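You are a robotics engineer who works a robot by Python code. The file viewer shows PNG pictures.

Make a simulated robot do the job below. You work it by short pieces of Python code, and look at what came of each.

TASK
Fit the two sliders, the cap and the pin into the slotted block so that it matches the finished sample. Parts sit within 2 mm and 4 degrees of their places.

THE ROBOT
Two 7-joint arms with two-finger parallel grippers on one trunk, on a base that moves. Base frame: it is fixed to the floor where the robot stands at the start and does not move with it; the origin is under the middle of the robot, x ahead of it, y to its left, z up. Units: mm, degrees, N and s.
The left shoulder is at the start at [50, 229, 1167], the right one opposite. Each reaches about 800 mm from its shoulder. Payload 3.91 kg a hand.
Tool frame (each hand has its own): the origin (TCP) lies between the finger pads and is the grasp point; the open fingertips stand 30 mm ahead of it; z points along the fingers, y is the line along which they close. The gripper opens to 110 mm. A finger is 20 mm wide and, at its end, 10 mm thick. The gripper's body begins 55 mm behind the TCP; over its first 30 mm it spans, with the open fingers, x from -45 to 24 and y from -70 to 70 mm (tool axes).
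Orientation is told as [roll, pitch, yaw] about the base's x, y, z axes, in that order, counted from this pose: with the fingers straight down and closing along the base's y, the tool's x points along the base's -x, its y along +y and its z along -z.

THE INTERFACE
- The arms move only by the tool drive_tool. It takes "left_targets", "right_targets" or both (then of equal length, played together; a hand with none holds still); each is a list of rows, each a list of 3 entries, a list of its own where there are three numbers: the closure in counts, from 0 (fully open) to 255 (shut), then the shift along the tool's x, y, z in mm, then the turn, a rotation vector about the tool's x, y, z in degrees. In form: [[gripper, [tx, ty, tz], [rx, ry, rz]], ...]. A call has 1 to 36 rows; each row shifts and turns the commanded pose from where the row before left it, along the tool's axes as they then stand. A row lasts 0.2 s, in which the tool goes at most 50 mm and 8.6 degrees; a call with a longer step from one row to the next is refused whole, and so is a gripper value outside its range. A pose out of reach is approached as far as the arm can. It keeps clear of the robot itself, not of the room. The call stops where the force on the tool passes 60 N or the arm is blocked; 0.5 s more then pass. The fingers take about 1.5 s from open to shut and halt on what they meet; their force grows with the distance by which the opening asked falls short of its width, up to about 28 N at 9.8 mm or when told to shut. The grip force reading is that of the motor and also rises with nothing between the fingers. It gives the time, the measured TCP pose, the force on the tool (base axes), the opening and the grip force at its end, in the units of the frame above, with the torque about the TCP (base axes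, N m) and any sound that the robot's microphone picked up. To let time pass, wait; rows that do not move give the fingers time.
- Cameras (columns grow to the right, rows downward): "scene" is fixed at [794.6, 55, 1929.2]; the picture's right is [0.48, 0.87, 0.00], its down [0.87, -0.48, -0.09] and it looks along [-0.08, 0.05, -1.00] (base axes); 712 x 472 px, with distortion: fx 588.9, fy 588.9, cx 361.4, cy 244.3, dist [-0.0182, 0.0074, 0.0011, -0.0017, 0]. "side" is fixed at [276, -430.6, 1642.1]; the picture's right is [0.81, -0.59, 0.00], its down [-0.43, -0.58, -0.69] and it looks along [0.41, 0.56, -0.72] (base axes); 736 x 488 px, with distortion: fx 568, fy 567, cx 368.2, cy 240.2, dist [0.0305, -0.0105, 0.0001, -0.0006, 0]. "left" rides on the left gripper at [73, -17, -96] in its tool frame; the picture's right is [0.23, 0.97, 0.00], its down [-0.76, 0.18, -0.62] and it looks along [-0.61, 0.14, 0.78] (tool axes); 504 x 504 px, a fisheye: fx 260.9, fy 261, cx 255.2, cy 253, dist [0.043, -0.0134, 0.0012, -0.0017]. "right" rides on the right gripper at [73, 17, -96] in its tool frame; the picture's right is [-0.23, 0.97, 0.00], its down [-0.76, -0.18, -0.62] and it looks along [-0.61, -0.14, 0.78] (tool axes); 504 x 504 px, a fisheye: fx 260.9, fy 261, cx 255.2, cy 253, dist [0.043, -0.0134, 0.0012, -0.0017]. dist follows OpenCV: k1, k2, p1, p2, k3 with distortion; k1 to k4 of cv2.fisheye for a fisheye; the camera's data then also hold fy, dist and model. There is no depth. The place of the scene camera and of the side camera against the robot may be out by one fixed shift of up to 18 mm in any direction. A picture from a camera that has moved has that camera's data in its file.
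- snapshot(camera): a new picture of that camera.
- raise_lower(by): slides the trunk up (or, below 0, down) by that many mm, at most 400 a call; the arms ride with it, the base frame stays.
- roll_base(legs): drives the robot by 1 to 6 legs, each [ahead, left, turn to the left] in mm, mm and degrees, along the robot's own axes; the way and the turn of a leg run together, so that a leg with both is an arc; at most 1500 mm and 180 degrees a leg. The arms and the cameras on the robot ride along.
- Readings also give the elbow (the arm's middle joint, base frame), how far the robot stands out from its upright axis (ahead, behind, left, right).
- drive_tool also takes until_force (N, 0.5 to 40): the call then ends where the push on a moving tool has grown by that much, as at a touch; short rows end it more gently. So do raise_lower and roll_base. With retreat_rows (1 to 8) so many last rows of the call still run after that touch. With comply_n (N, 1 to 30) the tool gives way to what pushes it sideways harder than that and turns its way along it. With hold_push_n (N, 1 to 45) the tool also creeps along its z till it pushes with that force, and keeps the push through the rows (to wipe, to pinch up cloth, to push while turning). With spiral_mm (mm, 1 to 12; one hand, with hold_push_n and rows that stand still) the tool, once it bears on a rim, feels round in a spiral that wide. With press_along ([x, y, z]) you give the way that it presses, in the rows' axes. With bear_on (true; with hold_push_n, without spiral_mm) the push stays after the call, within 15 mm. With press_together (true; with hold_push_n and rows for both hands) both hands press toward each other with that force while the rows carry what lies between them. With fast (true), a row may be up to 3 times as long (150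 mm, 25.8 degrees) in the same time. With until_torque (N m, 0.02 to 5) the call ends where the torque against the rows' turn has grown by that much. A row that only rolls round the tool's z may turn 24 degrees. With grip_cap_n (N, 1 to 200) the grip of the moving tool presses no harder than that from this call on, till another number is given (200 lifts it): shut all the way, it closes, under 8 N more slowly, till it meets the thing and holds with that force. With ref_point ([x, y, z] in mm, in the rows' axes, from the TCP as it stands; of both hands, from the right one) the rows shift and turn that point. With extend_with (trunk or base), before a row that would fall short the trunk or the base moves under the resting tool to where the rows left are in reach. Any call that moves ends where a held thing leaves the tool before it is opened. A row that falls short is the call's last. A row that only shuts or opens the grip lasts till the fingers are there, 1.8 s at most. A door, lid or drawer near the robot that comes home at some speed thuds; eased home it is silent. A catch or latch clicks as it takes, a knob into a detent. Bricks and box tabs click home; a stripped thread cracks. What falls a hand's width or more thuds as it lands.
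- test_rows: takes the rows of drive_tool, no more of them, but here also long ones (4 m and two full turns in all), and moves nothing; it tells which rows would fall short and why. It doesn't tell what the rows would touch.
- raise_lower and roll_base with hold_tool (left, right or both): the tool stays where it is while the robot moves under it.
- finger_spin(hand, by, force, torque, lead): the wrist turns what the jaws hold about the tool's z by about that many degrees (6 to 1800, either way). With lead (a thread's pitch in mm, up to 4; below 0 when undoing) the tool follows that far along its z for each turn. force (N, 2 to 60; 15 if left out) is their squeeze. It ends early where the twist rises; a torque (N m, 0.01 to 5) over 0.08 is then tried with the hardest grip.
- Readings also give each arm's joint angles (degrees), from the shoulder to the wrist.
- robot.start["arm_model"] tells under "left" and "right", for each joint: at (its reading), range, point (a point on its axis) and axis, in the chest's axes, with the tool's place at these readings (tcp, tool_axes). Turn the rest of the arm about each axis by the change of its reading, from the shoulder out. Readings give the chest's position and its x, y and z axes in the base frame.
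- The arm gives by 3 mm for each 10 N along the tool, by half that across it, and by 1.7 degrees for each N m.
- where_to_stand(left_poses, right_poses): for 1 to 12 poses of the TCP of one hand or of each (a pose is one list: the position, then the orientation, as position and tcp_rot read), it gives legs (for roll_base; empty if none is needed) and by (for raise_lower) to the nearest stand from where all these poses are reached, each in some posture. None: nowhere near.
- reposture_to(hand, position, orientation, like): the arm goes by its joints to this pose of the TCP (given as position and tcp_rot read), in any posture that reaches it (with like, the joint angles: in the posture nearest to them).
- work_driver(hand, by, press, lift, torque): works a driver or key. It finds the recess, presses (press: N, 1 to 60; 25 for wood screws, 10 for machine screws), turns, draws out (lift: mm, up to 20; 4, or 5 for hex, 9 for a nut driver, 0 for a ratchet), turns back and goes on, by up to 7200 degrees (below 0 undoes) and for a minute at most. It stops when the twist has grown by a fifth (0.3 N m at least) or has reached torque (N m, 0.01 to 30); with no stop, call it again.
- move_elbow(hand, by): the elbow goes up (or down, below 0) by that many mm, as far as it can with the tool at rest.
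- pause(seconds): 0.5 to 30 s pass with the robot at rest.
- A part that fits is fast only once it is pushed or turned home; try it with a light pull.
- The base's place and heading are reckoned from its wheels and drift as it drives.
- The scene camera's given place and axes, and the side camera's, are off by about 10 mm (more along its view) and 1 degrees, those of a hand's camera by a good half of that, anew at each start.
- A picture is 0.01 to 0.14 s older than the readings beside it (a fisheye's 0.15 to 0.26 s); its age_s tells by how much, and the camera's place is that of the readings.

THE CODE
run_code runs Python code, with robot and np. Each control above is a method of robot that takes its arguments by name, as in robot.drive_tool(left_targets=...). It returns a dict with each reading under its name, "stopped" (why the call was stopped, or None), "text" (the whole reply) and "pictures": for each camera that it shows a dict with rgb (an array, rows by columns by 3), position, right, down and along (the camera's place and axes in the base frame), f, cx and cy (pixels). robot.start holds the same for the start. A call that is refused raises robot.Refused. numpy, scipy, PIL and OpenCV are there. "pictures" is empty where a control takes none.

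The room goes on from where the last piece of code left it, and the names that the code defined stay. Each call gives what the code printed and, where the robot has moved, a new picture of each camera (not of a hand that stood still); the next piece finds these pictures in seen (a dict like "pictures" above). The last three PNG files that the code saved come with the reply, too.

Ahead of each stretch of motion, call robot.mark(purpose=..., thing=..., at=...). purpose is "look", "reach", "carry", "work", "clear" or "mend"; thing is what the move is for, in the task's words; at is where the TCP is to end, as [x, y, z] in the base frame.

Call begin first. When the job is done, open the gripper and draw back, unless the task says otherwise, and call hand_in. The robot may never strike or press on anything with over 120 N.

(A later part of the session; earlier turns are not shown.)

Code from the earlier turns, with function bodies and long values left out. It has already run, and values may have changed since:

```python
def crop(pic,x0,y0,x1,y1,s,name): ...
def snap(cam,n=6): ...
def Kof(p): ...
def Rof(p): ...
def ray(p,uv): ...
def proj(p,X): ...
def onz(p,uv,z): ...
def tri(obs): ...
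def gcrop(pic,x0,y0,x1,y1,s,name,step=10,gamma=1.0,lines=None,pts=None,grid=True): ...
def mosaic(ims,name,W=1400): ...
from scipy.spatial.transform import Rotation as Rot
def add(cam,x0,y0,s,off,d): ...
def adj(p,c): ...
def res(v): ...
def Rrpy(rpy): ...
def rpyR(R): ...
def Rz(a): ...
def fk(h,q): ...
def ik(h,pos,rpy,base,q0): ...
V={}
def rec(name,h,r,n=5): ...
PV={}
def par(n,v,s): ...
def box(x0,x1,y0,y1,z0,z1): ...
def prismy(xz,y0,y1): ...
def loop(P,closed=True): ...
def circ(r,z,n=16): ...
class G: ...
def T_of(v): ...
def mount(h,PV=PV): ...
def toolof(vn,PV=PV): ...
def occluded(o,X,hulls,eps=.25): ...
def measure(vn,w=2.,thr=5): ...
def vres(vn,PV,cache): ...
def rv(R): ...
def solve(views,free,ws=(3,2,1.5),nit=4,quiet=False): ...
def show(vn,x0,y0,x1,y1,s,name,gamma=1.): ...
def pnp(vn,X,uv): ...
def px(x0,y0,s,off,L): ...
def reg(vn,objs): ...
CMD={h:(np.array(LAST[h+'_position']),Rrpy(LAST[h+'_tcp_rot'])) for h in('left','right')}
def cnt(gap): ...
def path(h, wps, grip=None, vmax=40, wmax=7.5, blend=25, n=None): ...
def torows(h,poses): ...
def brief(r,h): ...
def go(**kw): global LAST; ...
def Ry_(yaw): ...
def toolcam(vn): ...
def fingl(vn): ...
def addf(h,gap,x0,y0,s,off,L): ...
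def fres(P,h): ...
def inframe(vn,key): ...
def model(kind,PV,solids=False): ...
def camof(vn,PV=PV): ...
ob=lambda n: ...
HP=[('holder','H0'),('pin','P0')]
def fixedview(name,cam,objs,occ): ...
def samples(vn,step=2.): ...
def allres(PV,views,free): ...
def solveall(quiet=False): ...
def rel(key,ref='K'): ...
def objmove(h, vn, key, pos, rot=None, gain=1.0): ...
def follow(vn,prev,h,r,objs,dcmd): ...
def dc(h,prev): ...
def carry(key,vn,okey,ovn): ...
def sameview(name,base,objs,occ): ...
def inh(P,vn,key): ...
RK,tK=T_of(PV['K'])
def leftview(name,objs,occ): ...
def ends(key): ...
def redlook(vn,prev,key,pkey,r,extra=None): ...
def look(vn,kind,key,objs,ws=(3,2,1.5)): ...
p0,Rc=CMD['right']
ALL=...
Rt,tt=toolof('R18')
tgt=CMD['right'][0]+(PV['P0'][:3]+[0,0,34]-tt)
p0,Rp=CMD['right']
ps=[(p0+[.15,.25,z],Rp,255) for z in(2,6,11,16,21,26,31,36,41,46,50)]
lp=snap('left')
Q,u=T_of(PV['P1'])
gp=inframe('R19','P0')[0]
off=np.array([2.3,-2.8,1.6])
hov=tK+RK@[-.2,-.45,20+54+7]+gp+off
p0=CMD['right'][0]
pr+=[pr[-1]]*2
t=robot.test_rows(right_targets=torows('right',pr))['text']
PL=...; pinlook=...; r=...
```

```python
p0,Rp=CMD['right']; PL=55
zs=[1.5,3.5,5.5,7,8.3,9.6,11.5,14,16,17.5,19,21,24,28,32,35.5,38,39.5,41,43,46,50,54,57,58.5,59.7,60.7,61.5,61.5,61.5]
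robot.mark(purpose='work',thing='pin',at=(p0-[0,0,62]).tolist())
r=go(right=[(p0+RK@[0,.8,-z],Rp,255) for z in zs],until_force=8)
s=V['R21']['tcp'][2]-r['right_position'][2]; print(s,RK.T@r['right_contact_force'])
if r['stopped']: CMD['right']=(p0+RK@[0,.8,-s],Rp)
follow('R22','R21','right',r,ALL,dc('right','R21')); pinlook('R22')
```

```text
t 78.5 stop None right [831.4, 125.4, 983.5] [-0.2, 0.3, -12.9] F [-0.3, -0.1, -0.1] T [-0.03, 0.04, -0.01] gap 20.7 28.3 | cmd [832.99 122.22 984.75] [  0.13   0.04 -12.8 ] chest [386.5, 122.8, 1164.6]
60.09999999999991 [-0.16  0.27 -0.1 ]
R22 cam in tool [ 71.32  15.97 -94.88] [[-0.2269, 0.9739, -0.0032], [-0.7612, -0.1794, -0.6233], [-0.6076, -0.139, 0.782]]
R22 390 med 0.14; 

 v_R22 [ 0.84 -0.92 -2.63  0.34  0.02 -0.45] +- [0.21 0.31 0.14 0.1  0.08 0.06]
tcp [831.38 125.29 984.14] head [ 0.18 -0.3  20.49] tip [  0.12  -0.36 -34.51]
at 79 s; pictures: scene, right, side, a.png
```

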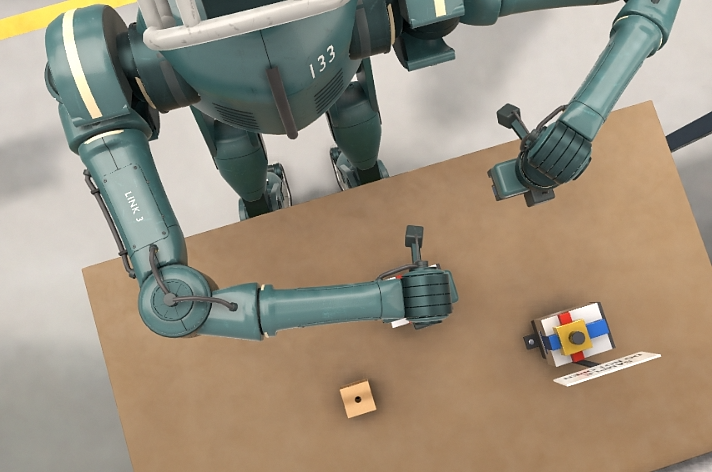

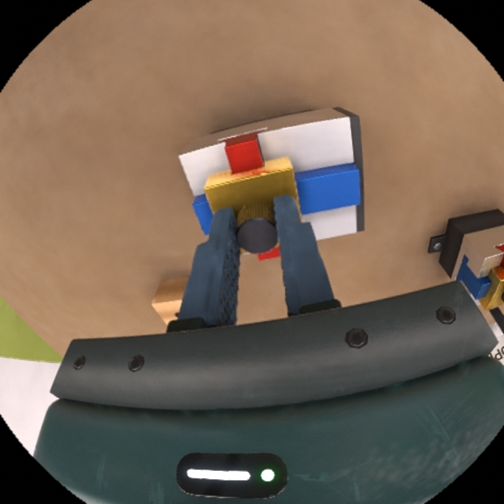

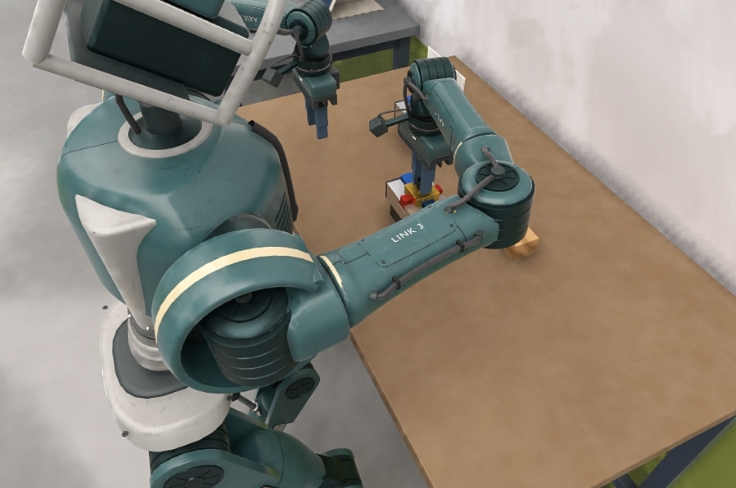

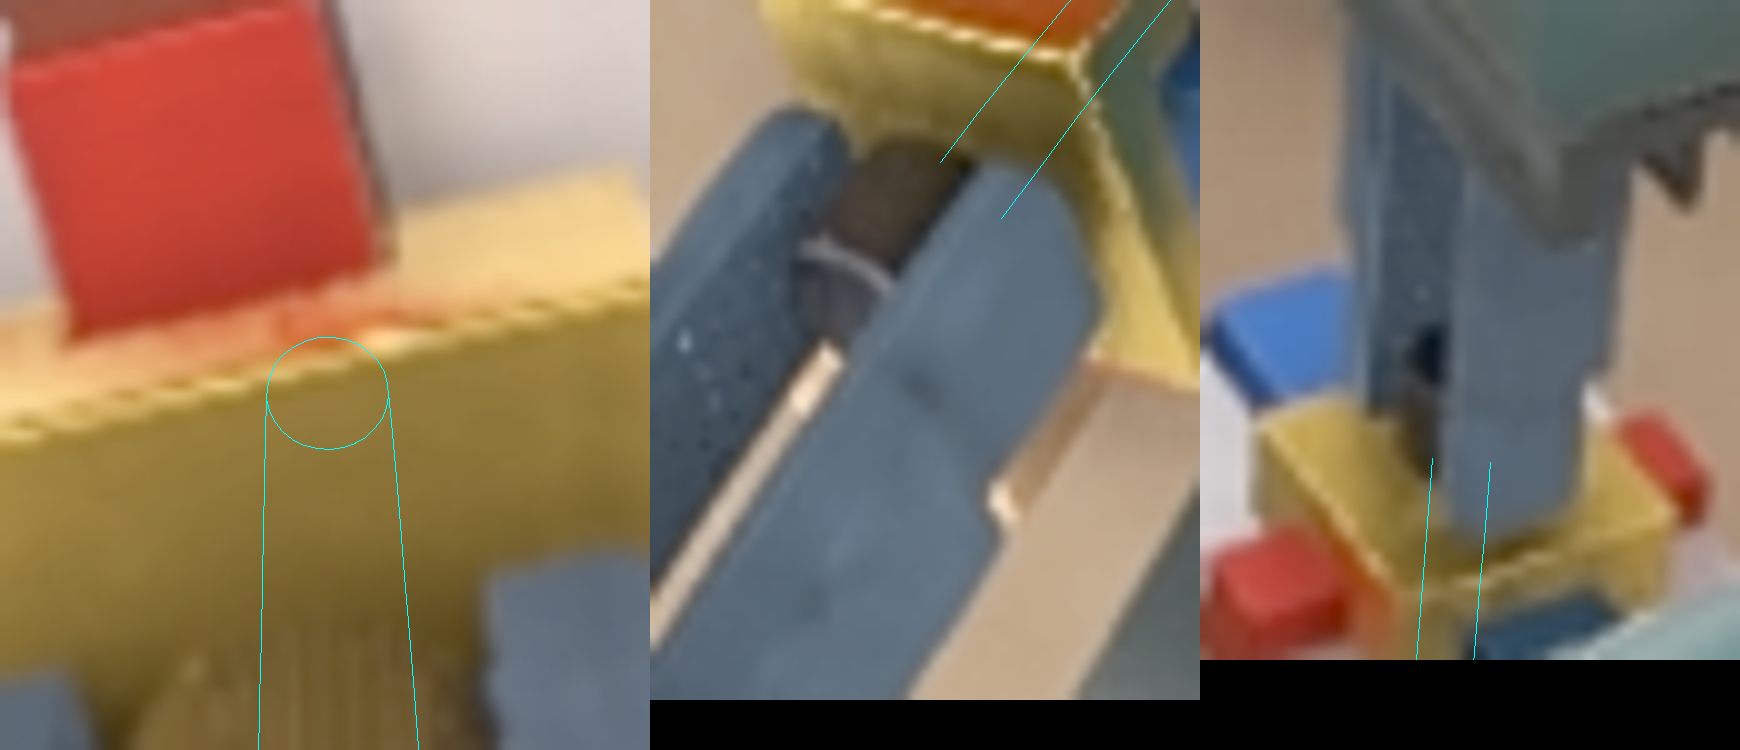

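```python
p0,Rp=CMD['right']
r=go(right=[(p0+[0,0,-z],Rp,255) for z in(1,1.9,2.6,2.6,2.6)],until_force=8)
if r['stopped']: CMD['right']=(p0+[0,0,-1],Rp)
follow('R23','R22','right',r,ALL,(np.array([0,0,-.8]),np.eye(3))); pinlook('R23')
```

```text
t 79.7 stop None right [830.6, 125.7, 981.2] [-0.2, 0.2, -12.9] F [0.2, 0.0, -0.9] T [-0.01, 0.01, 0.0] gap 20.7 27.7 | cmd [832.99 122.22 982.15] [  0.13   0.04 -12.8 ] chest [386.5, 122.9, 1164.6]
R23 cam in tool [ 71.62  17.09 -94.51] [[-0.2266, 0.974, -0.0029], [-0.7624, -0.1792, -0.6218], [-0.6061, -0.1387, 0.7832]]
R23 401 med 0.15; 

 v_R23 [ 1.8  -2.23 -2.44  0.3   0.02 -0.48] +- [0.2  0.32 0.14 0.11 0.07 0.06]
tcp [831.32 125.42 981.53] head [ 0.27 -0.22 17.88] tip [  0.18  -0.28 -37.12]
at 80 s; pictures: scene, side, a.png
```

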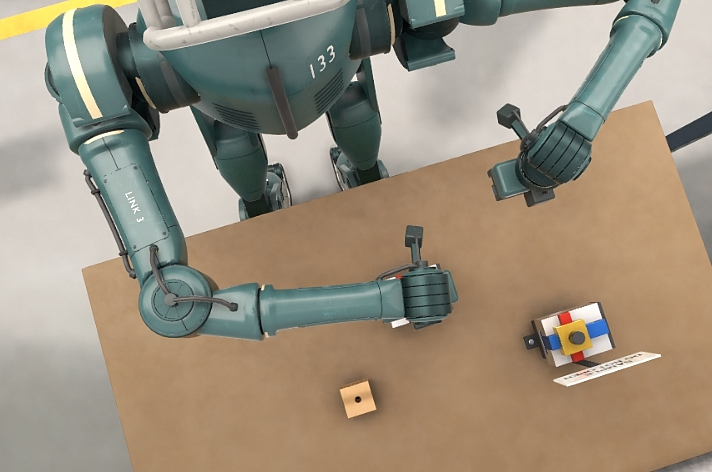

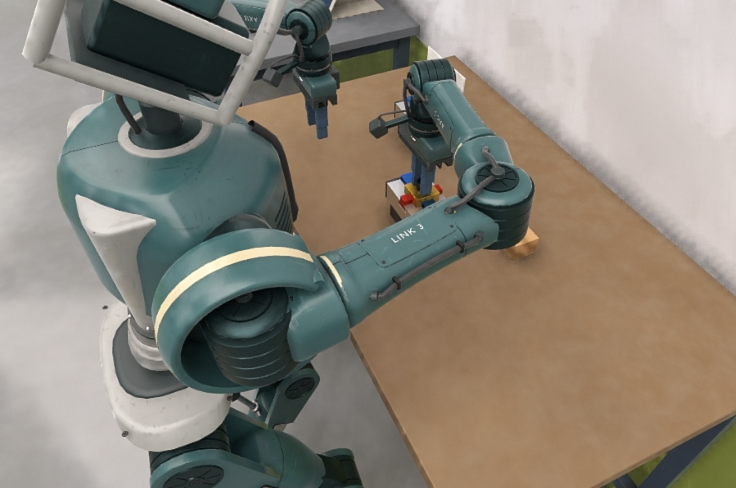

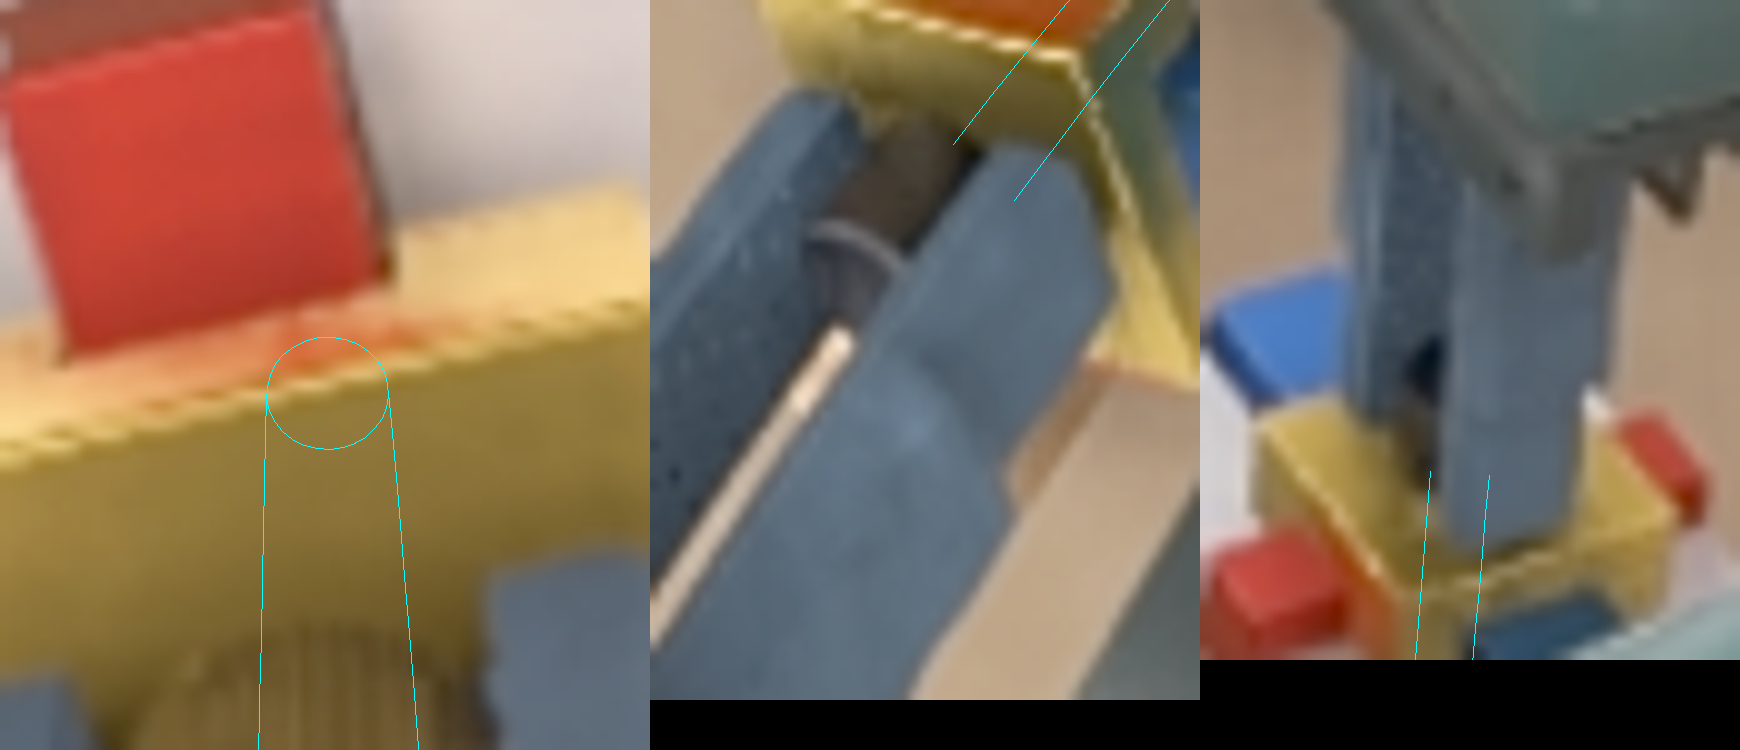

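```python
p0,Rp=CMD['right']
r=go(right=[(p0+[0,0,-z],Rp,255) for z in(.9,1.6,2.1,2.1,2.1)],until_force=8)
if r['stopped']: CMD['right']=(p0+[0,0,-.7],Rp)
follow('R24','R23','right',r,ALL,(np.array([0,0,-.8]),np.eye(3))); pinlook('R24')
```

```text
t 80.9 stop None right [830.6, 125.7, 981.1] [-0.2, 0.2, -12.9] F [0.3, -0.3, 3.3] T [-0.02, 0.03, -0.01] gap 20.7 27.9 | cmd [832.99 122.22 980.05] [  0.13   0.04 -12.8 ] chest [386.2, 122.8, 1164.6]
R24 cam in tool [ 71.72  17.07 -94.51] [[-0.2266, 0.974, -0.0028], [-0.762, -0.179, -0.6223], [-0.6067, -0.1389, 0.7827]]
R24 404 med 0.16; 

 v_R24 [ 1.87 -2.26 -2.72  0.33  0.03 -0.48] +- [0.2  0.31 0.14 0.11 0.07 0.06]
tcp [831.33 125.4  981.18] head [ 0.26 -0.24 17.53] tip [  0.17  -0.32 -37.47]
at 81 s; pictures: scene, side, a.png
```

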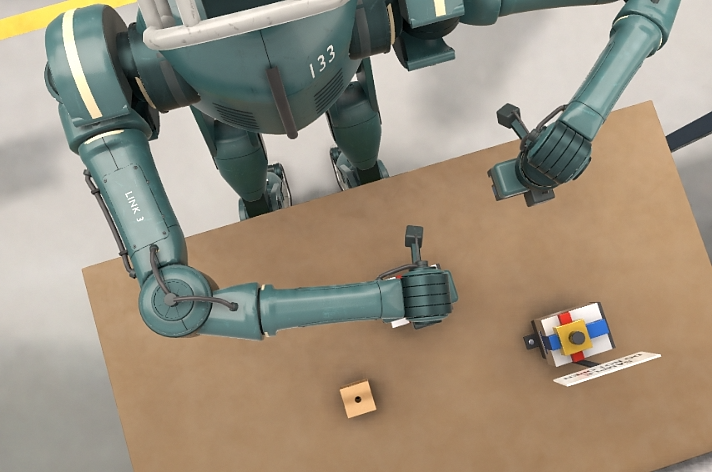

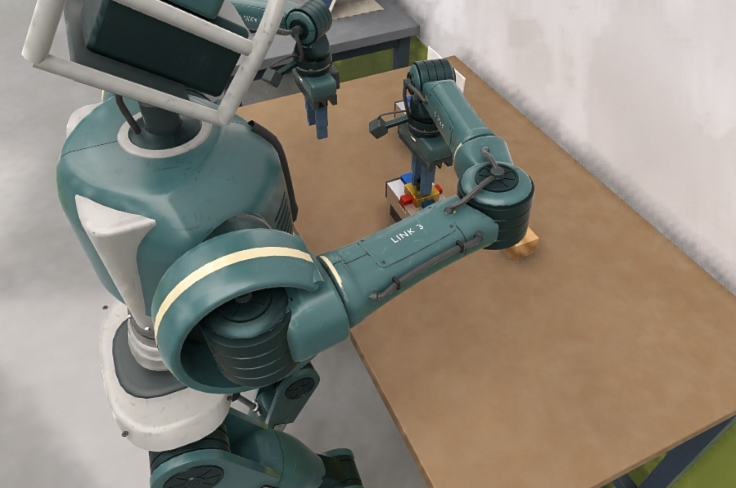

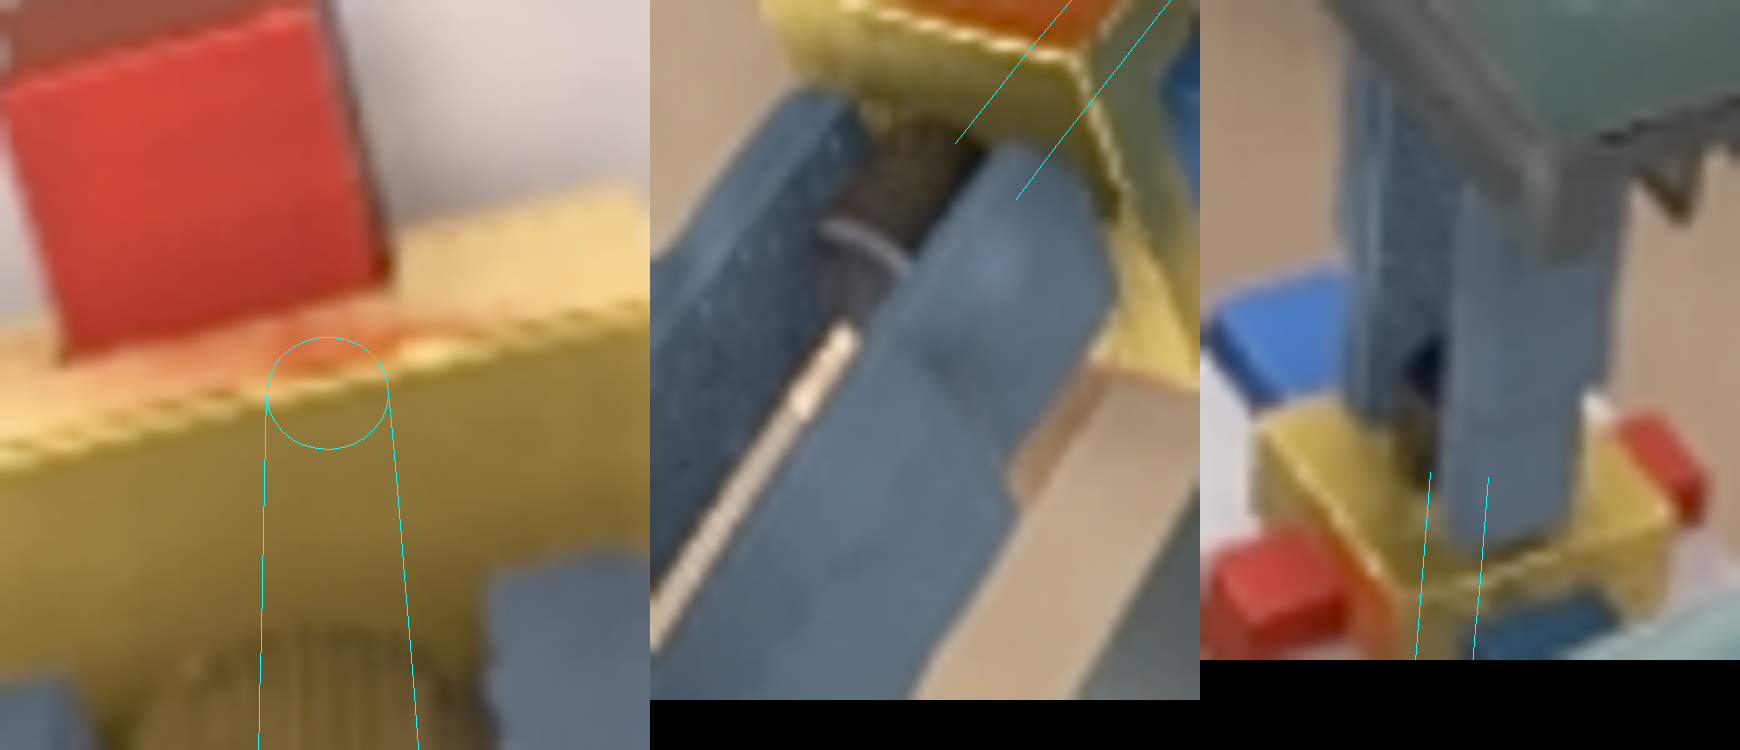

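```python
pR=CMD['right'][0]+[0,0,1]; g=cnt(40); end=np.array([770,-70,1070.])
robot.mark(purpose='clear',thing='pin',at=end.tolist())
r=go(right=[(pR,Rp,g)])
pr=path('right',[(pR+[0,0,60],Rp),(end,Rp)],grip=cnt(90),vmax=36,blend=20); pr+=[pr[-1]]*2
r=go(right=pr)
par('PF',[*(tK+[0,0,17.6]),0,0,0],[3,3,3,.01,.01,.01]); FIN=ALL+[('pin','PF')]
rec('R25','right',r); reg('R25',FIN+[('holder','H0')]); leftview('L25',FIN,[]); fixedview('T25','scene',FIN,[]); fixedview('S25','side',FIN,[])
solve(['R25','L25','T25','S25'],['v_R25','v_L25','RF','BF','CF','PF'],ws=(3,2,1.5),nit=8,quiet=True)
for k in('BF','RF','CF','PF'): print(k,rel(k))
# the sample, measured alike
qs,qd=camof('scene'),camof('side'); ks=(tri(ob('s_on'))[0]+tri(ob('s_of'))[0])/2+RK@[38,0,0]; d=np.r_[ks[:2]-tK[:2],0,0,0,0]
for k in('K','BF','RF','CF','PF'): par('s'+k,PV[k]+d,[3,3,3,.01,.01,1])
SO=[(a,'s'+b) for a,b in FIN]; fixedview('T26','scene',SO,[]); fixedview('S26','side',SO,[])
q=V['R21']; V['R21s']={k:q[k] for k in('position','right','down','along','f','fy','cx','cy','dist','model','cam','rgb','fl')}; V['R21s'].update(same='R21',objs=SO)
solve(['T26','S26'],[b for a,b in SO],ws=(2,1.5,1.5),nit=8,quiet=True)
for k in('BF','RF','CF','PF'): print('sample',k,rel('s'+k,'sK'))
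mosaic([gcrop(V['S25'],375,85,465,250,6,None,grid=False),gcrop(V['T25'],365,250,625,380,3,None,grid=False),gcrop(V['L25'],0,190,130,320,5,None,grid=False)],'a.png')
```

```text
t 81.9 stop None right [830.9, 123.9, 980.6] [-0.2, 0.2, -12.9] F [-0.6, -0.3, -1.1] T [0.01, 0.0, -0.01] gap 40.2 0.1 | cmd [832.99 122.22 981.05] [  0.13   0.04 -12.8 ] chest [386.5, 122.8, 1164.6]
t 84.5 stop None right [769.1, -68.4, 1067.9] [0.3, 0.0, -13.0] F [-0.8, -0.5, 0.3] T [-0.04, -0.01, -0.02] gap 90.4 0.2 | cmd [ 770.  -70. 1070.] [  0.13   0.04 -12.8 ] chest [386.5, 122.9, 1164.6]
R25 cam in tool [ 71.    18.19 -96.01] [[-0.2236, 0.9747, 0.0004], [-0.7629, -0.1748, -0.6224], [-0.6066, -0.1394, 0.7827]]
BF (array([ -0.19,  -0.15, -31.93]), array([-0.11, -0.05,  0.03]))
RF (array([  0.08,  -0.39, -11.89]), array([ -0.02,   0.08, -90.05]))
CF (array([-0.15, -0.5 ,  0.13]), array([-0.08, -0.01, -0.44]))
PF (array([-0.45, -0.42, 17.48]), array([ -0.  ,  -0.  , -77.37]))
sample BF (array([ -0.49,  -0.7 , -31.71]), array([-0.11, -0.05,  0.03]))
sample RF (array([ -0.15,  -0.08, -11.23]), array([ -0.02,   0.08, -89.98]))
sample CF (array([ 0.29, -0.35, -0.21]), array([-0.08, -0.01, -0.4 ]))
sample PF (array([-0.42, -0.32, 17.74]), array([ -0.  ,  -0.  , -77.35]))
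at 84 s; pictures: scene, right, side, a.png
```

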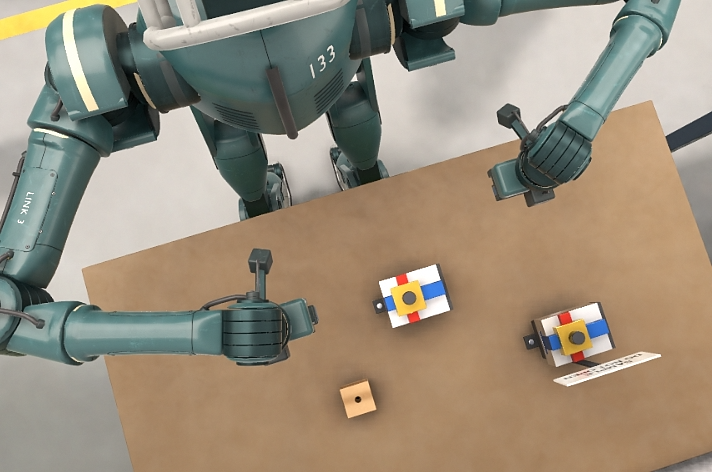

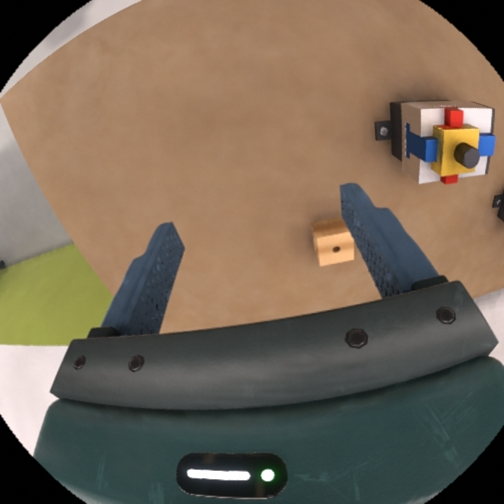

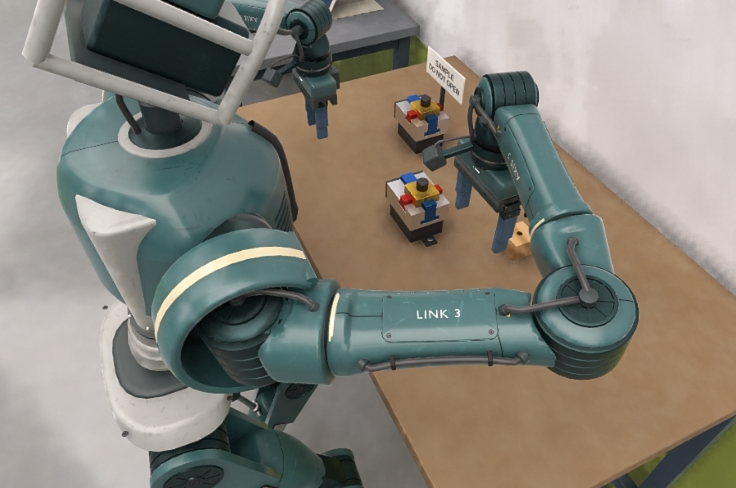

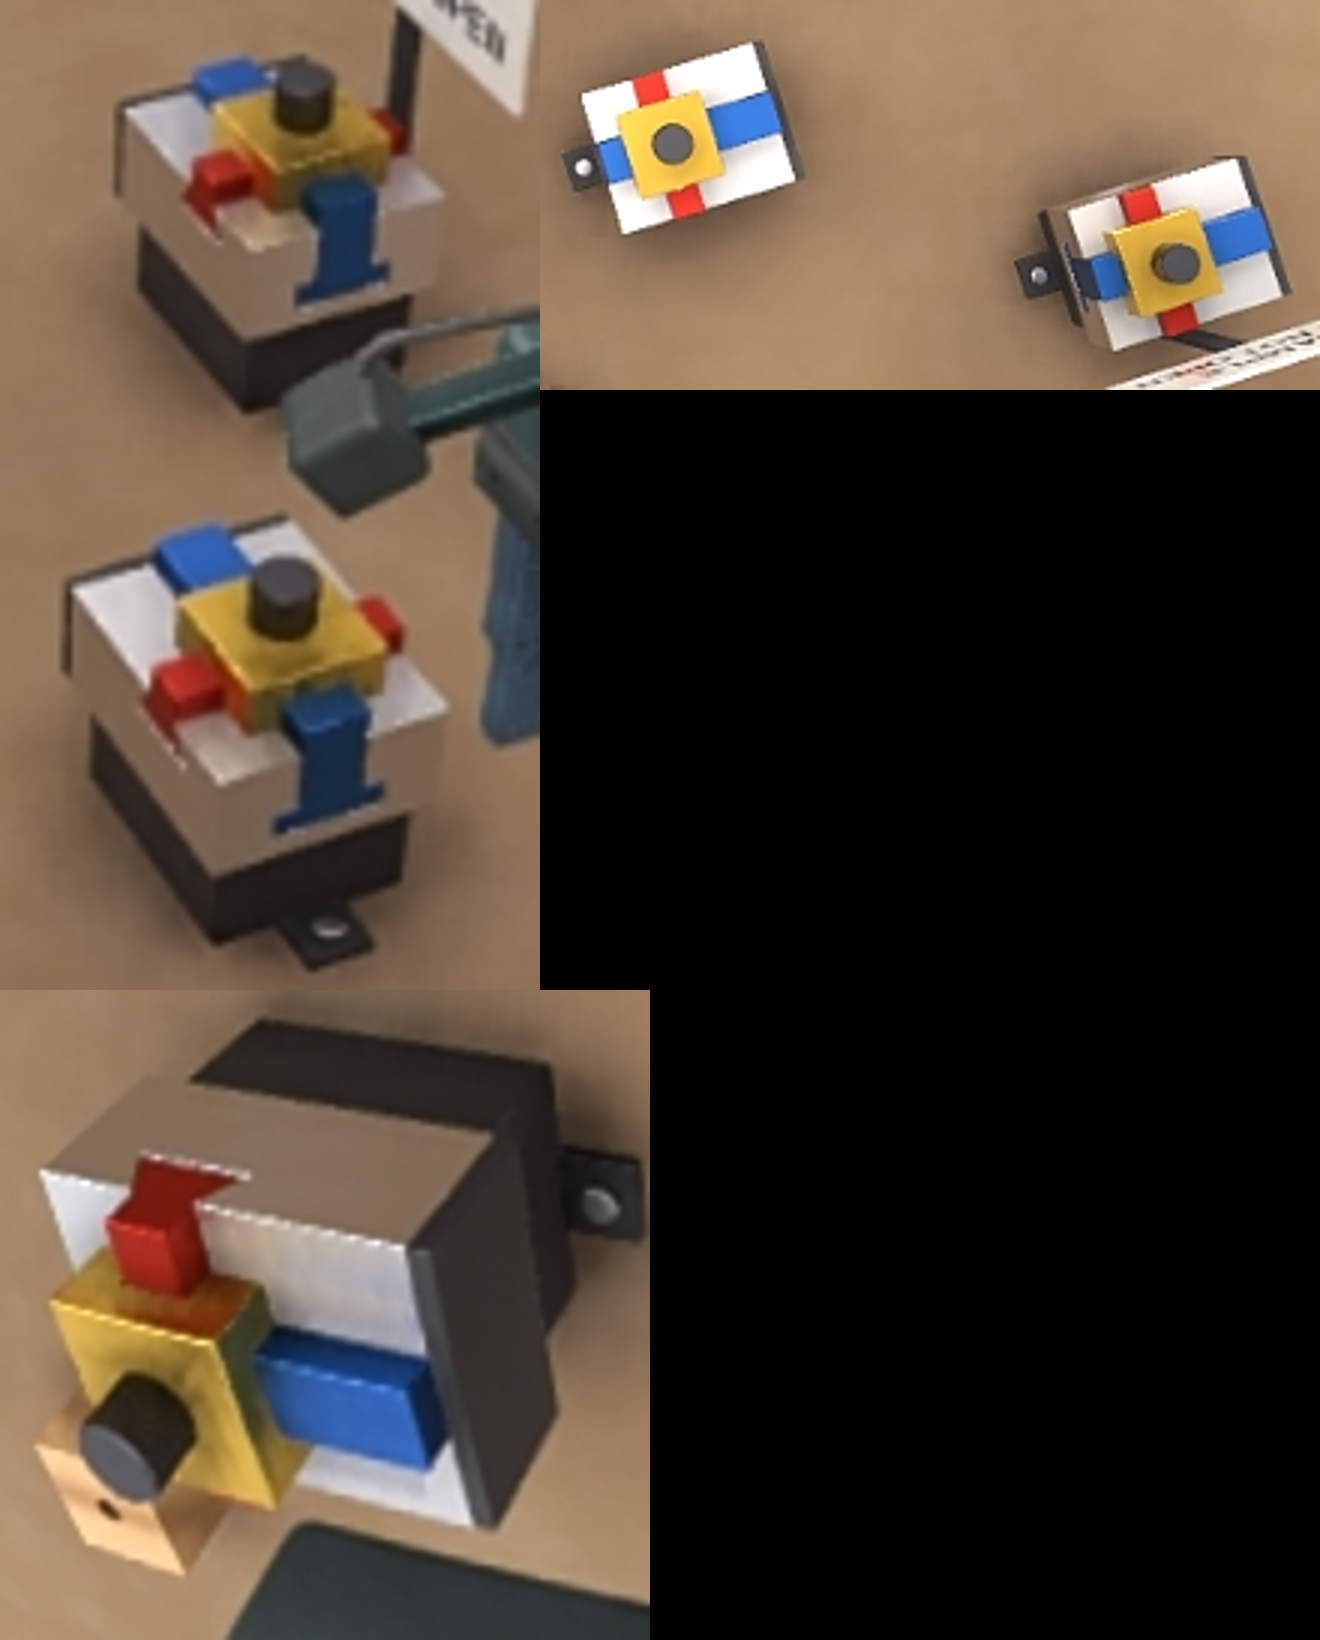

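Request:
hand_in()

```text
Handed in.
```

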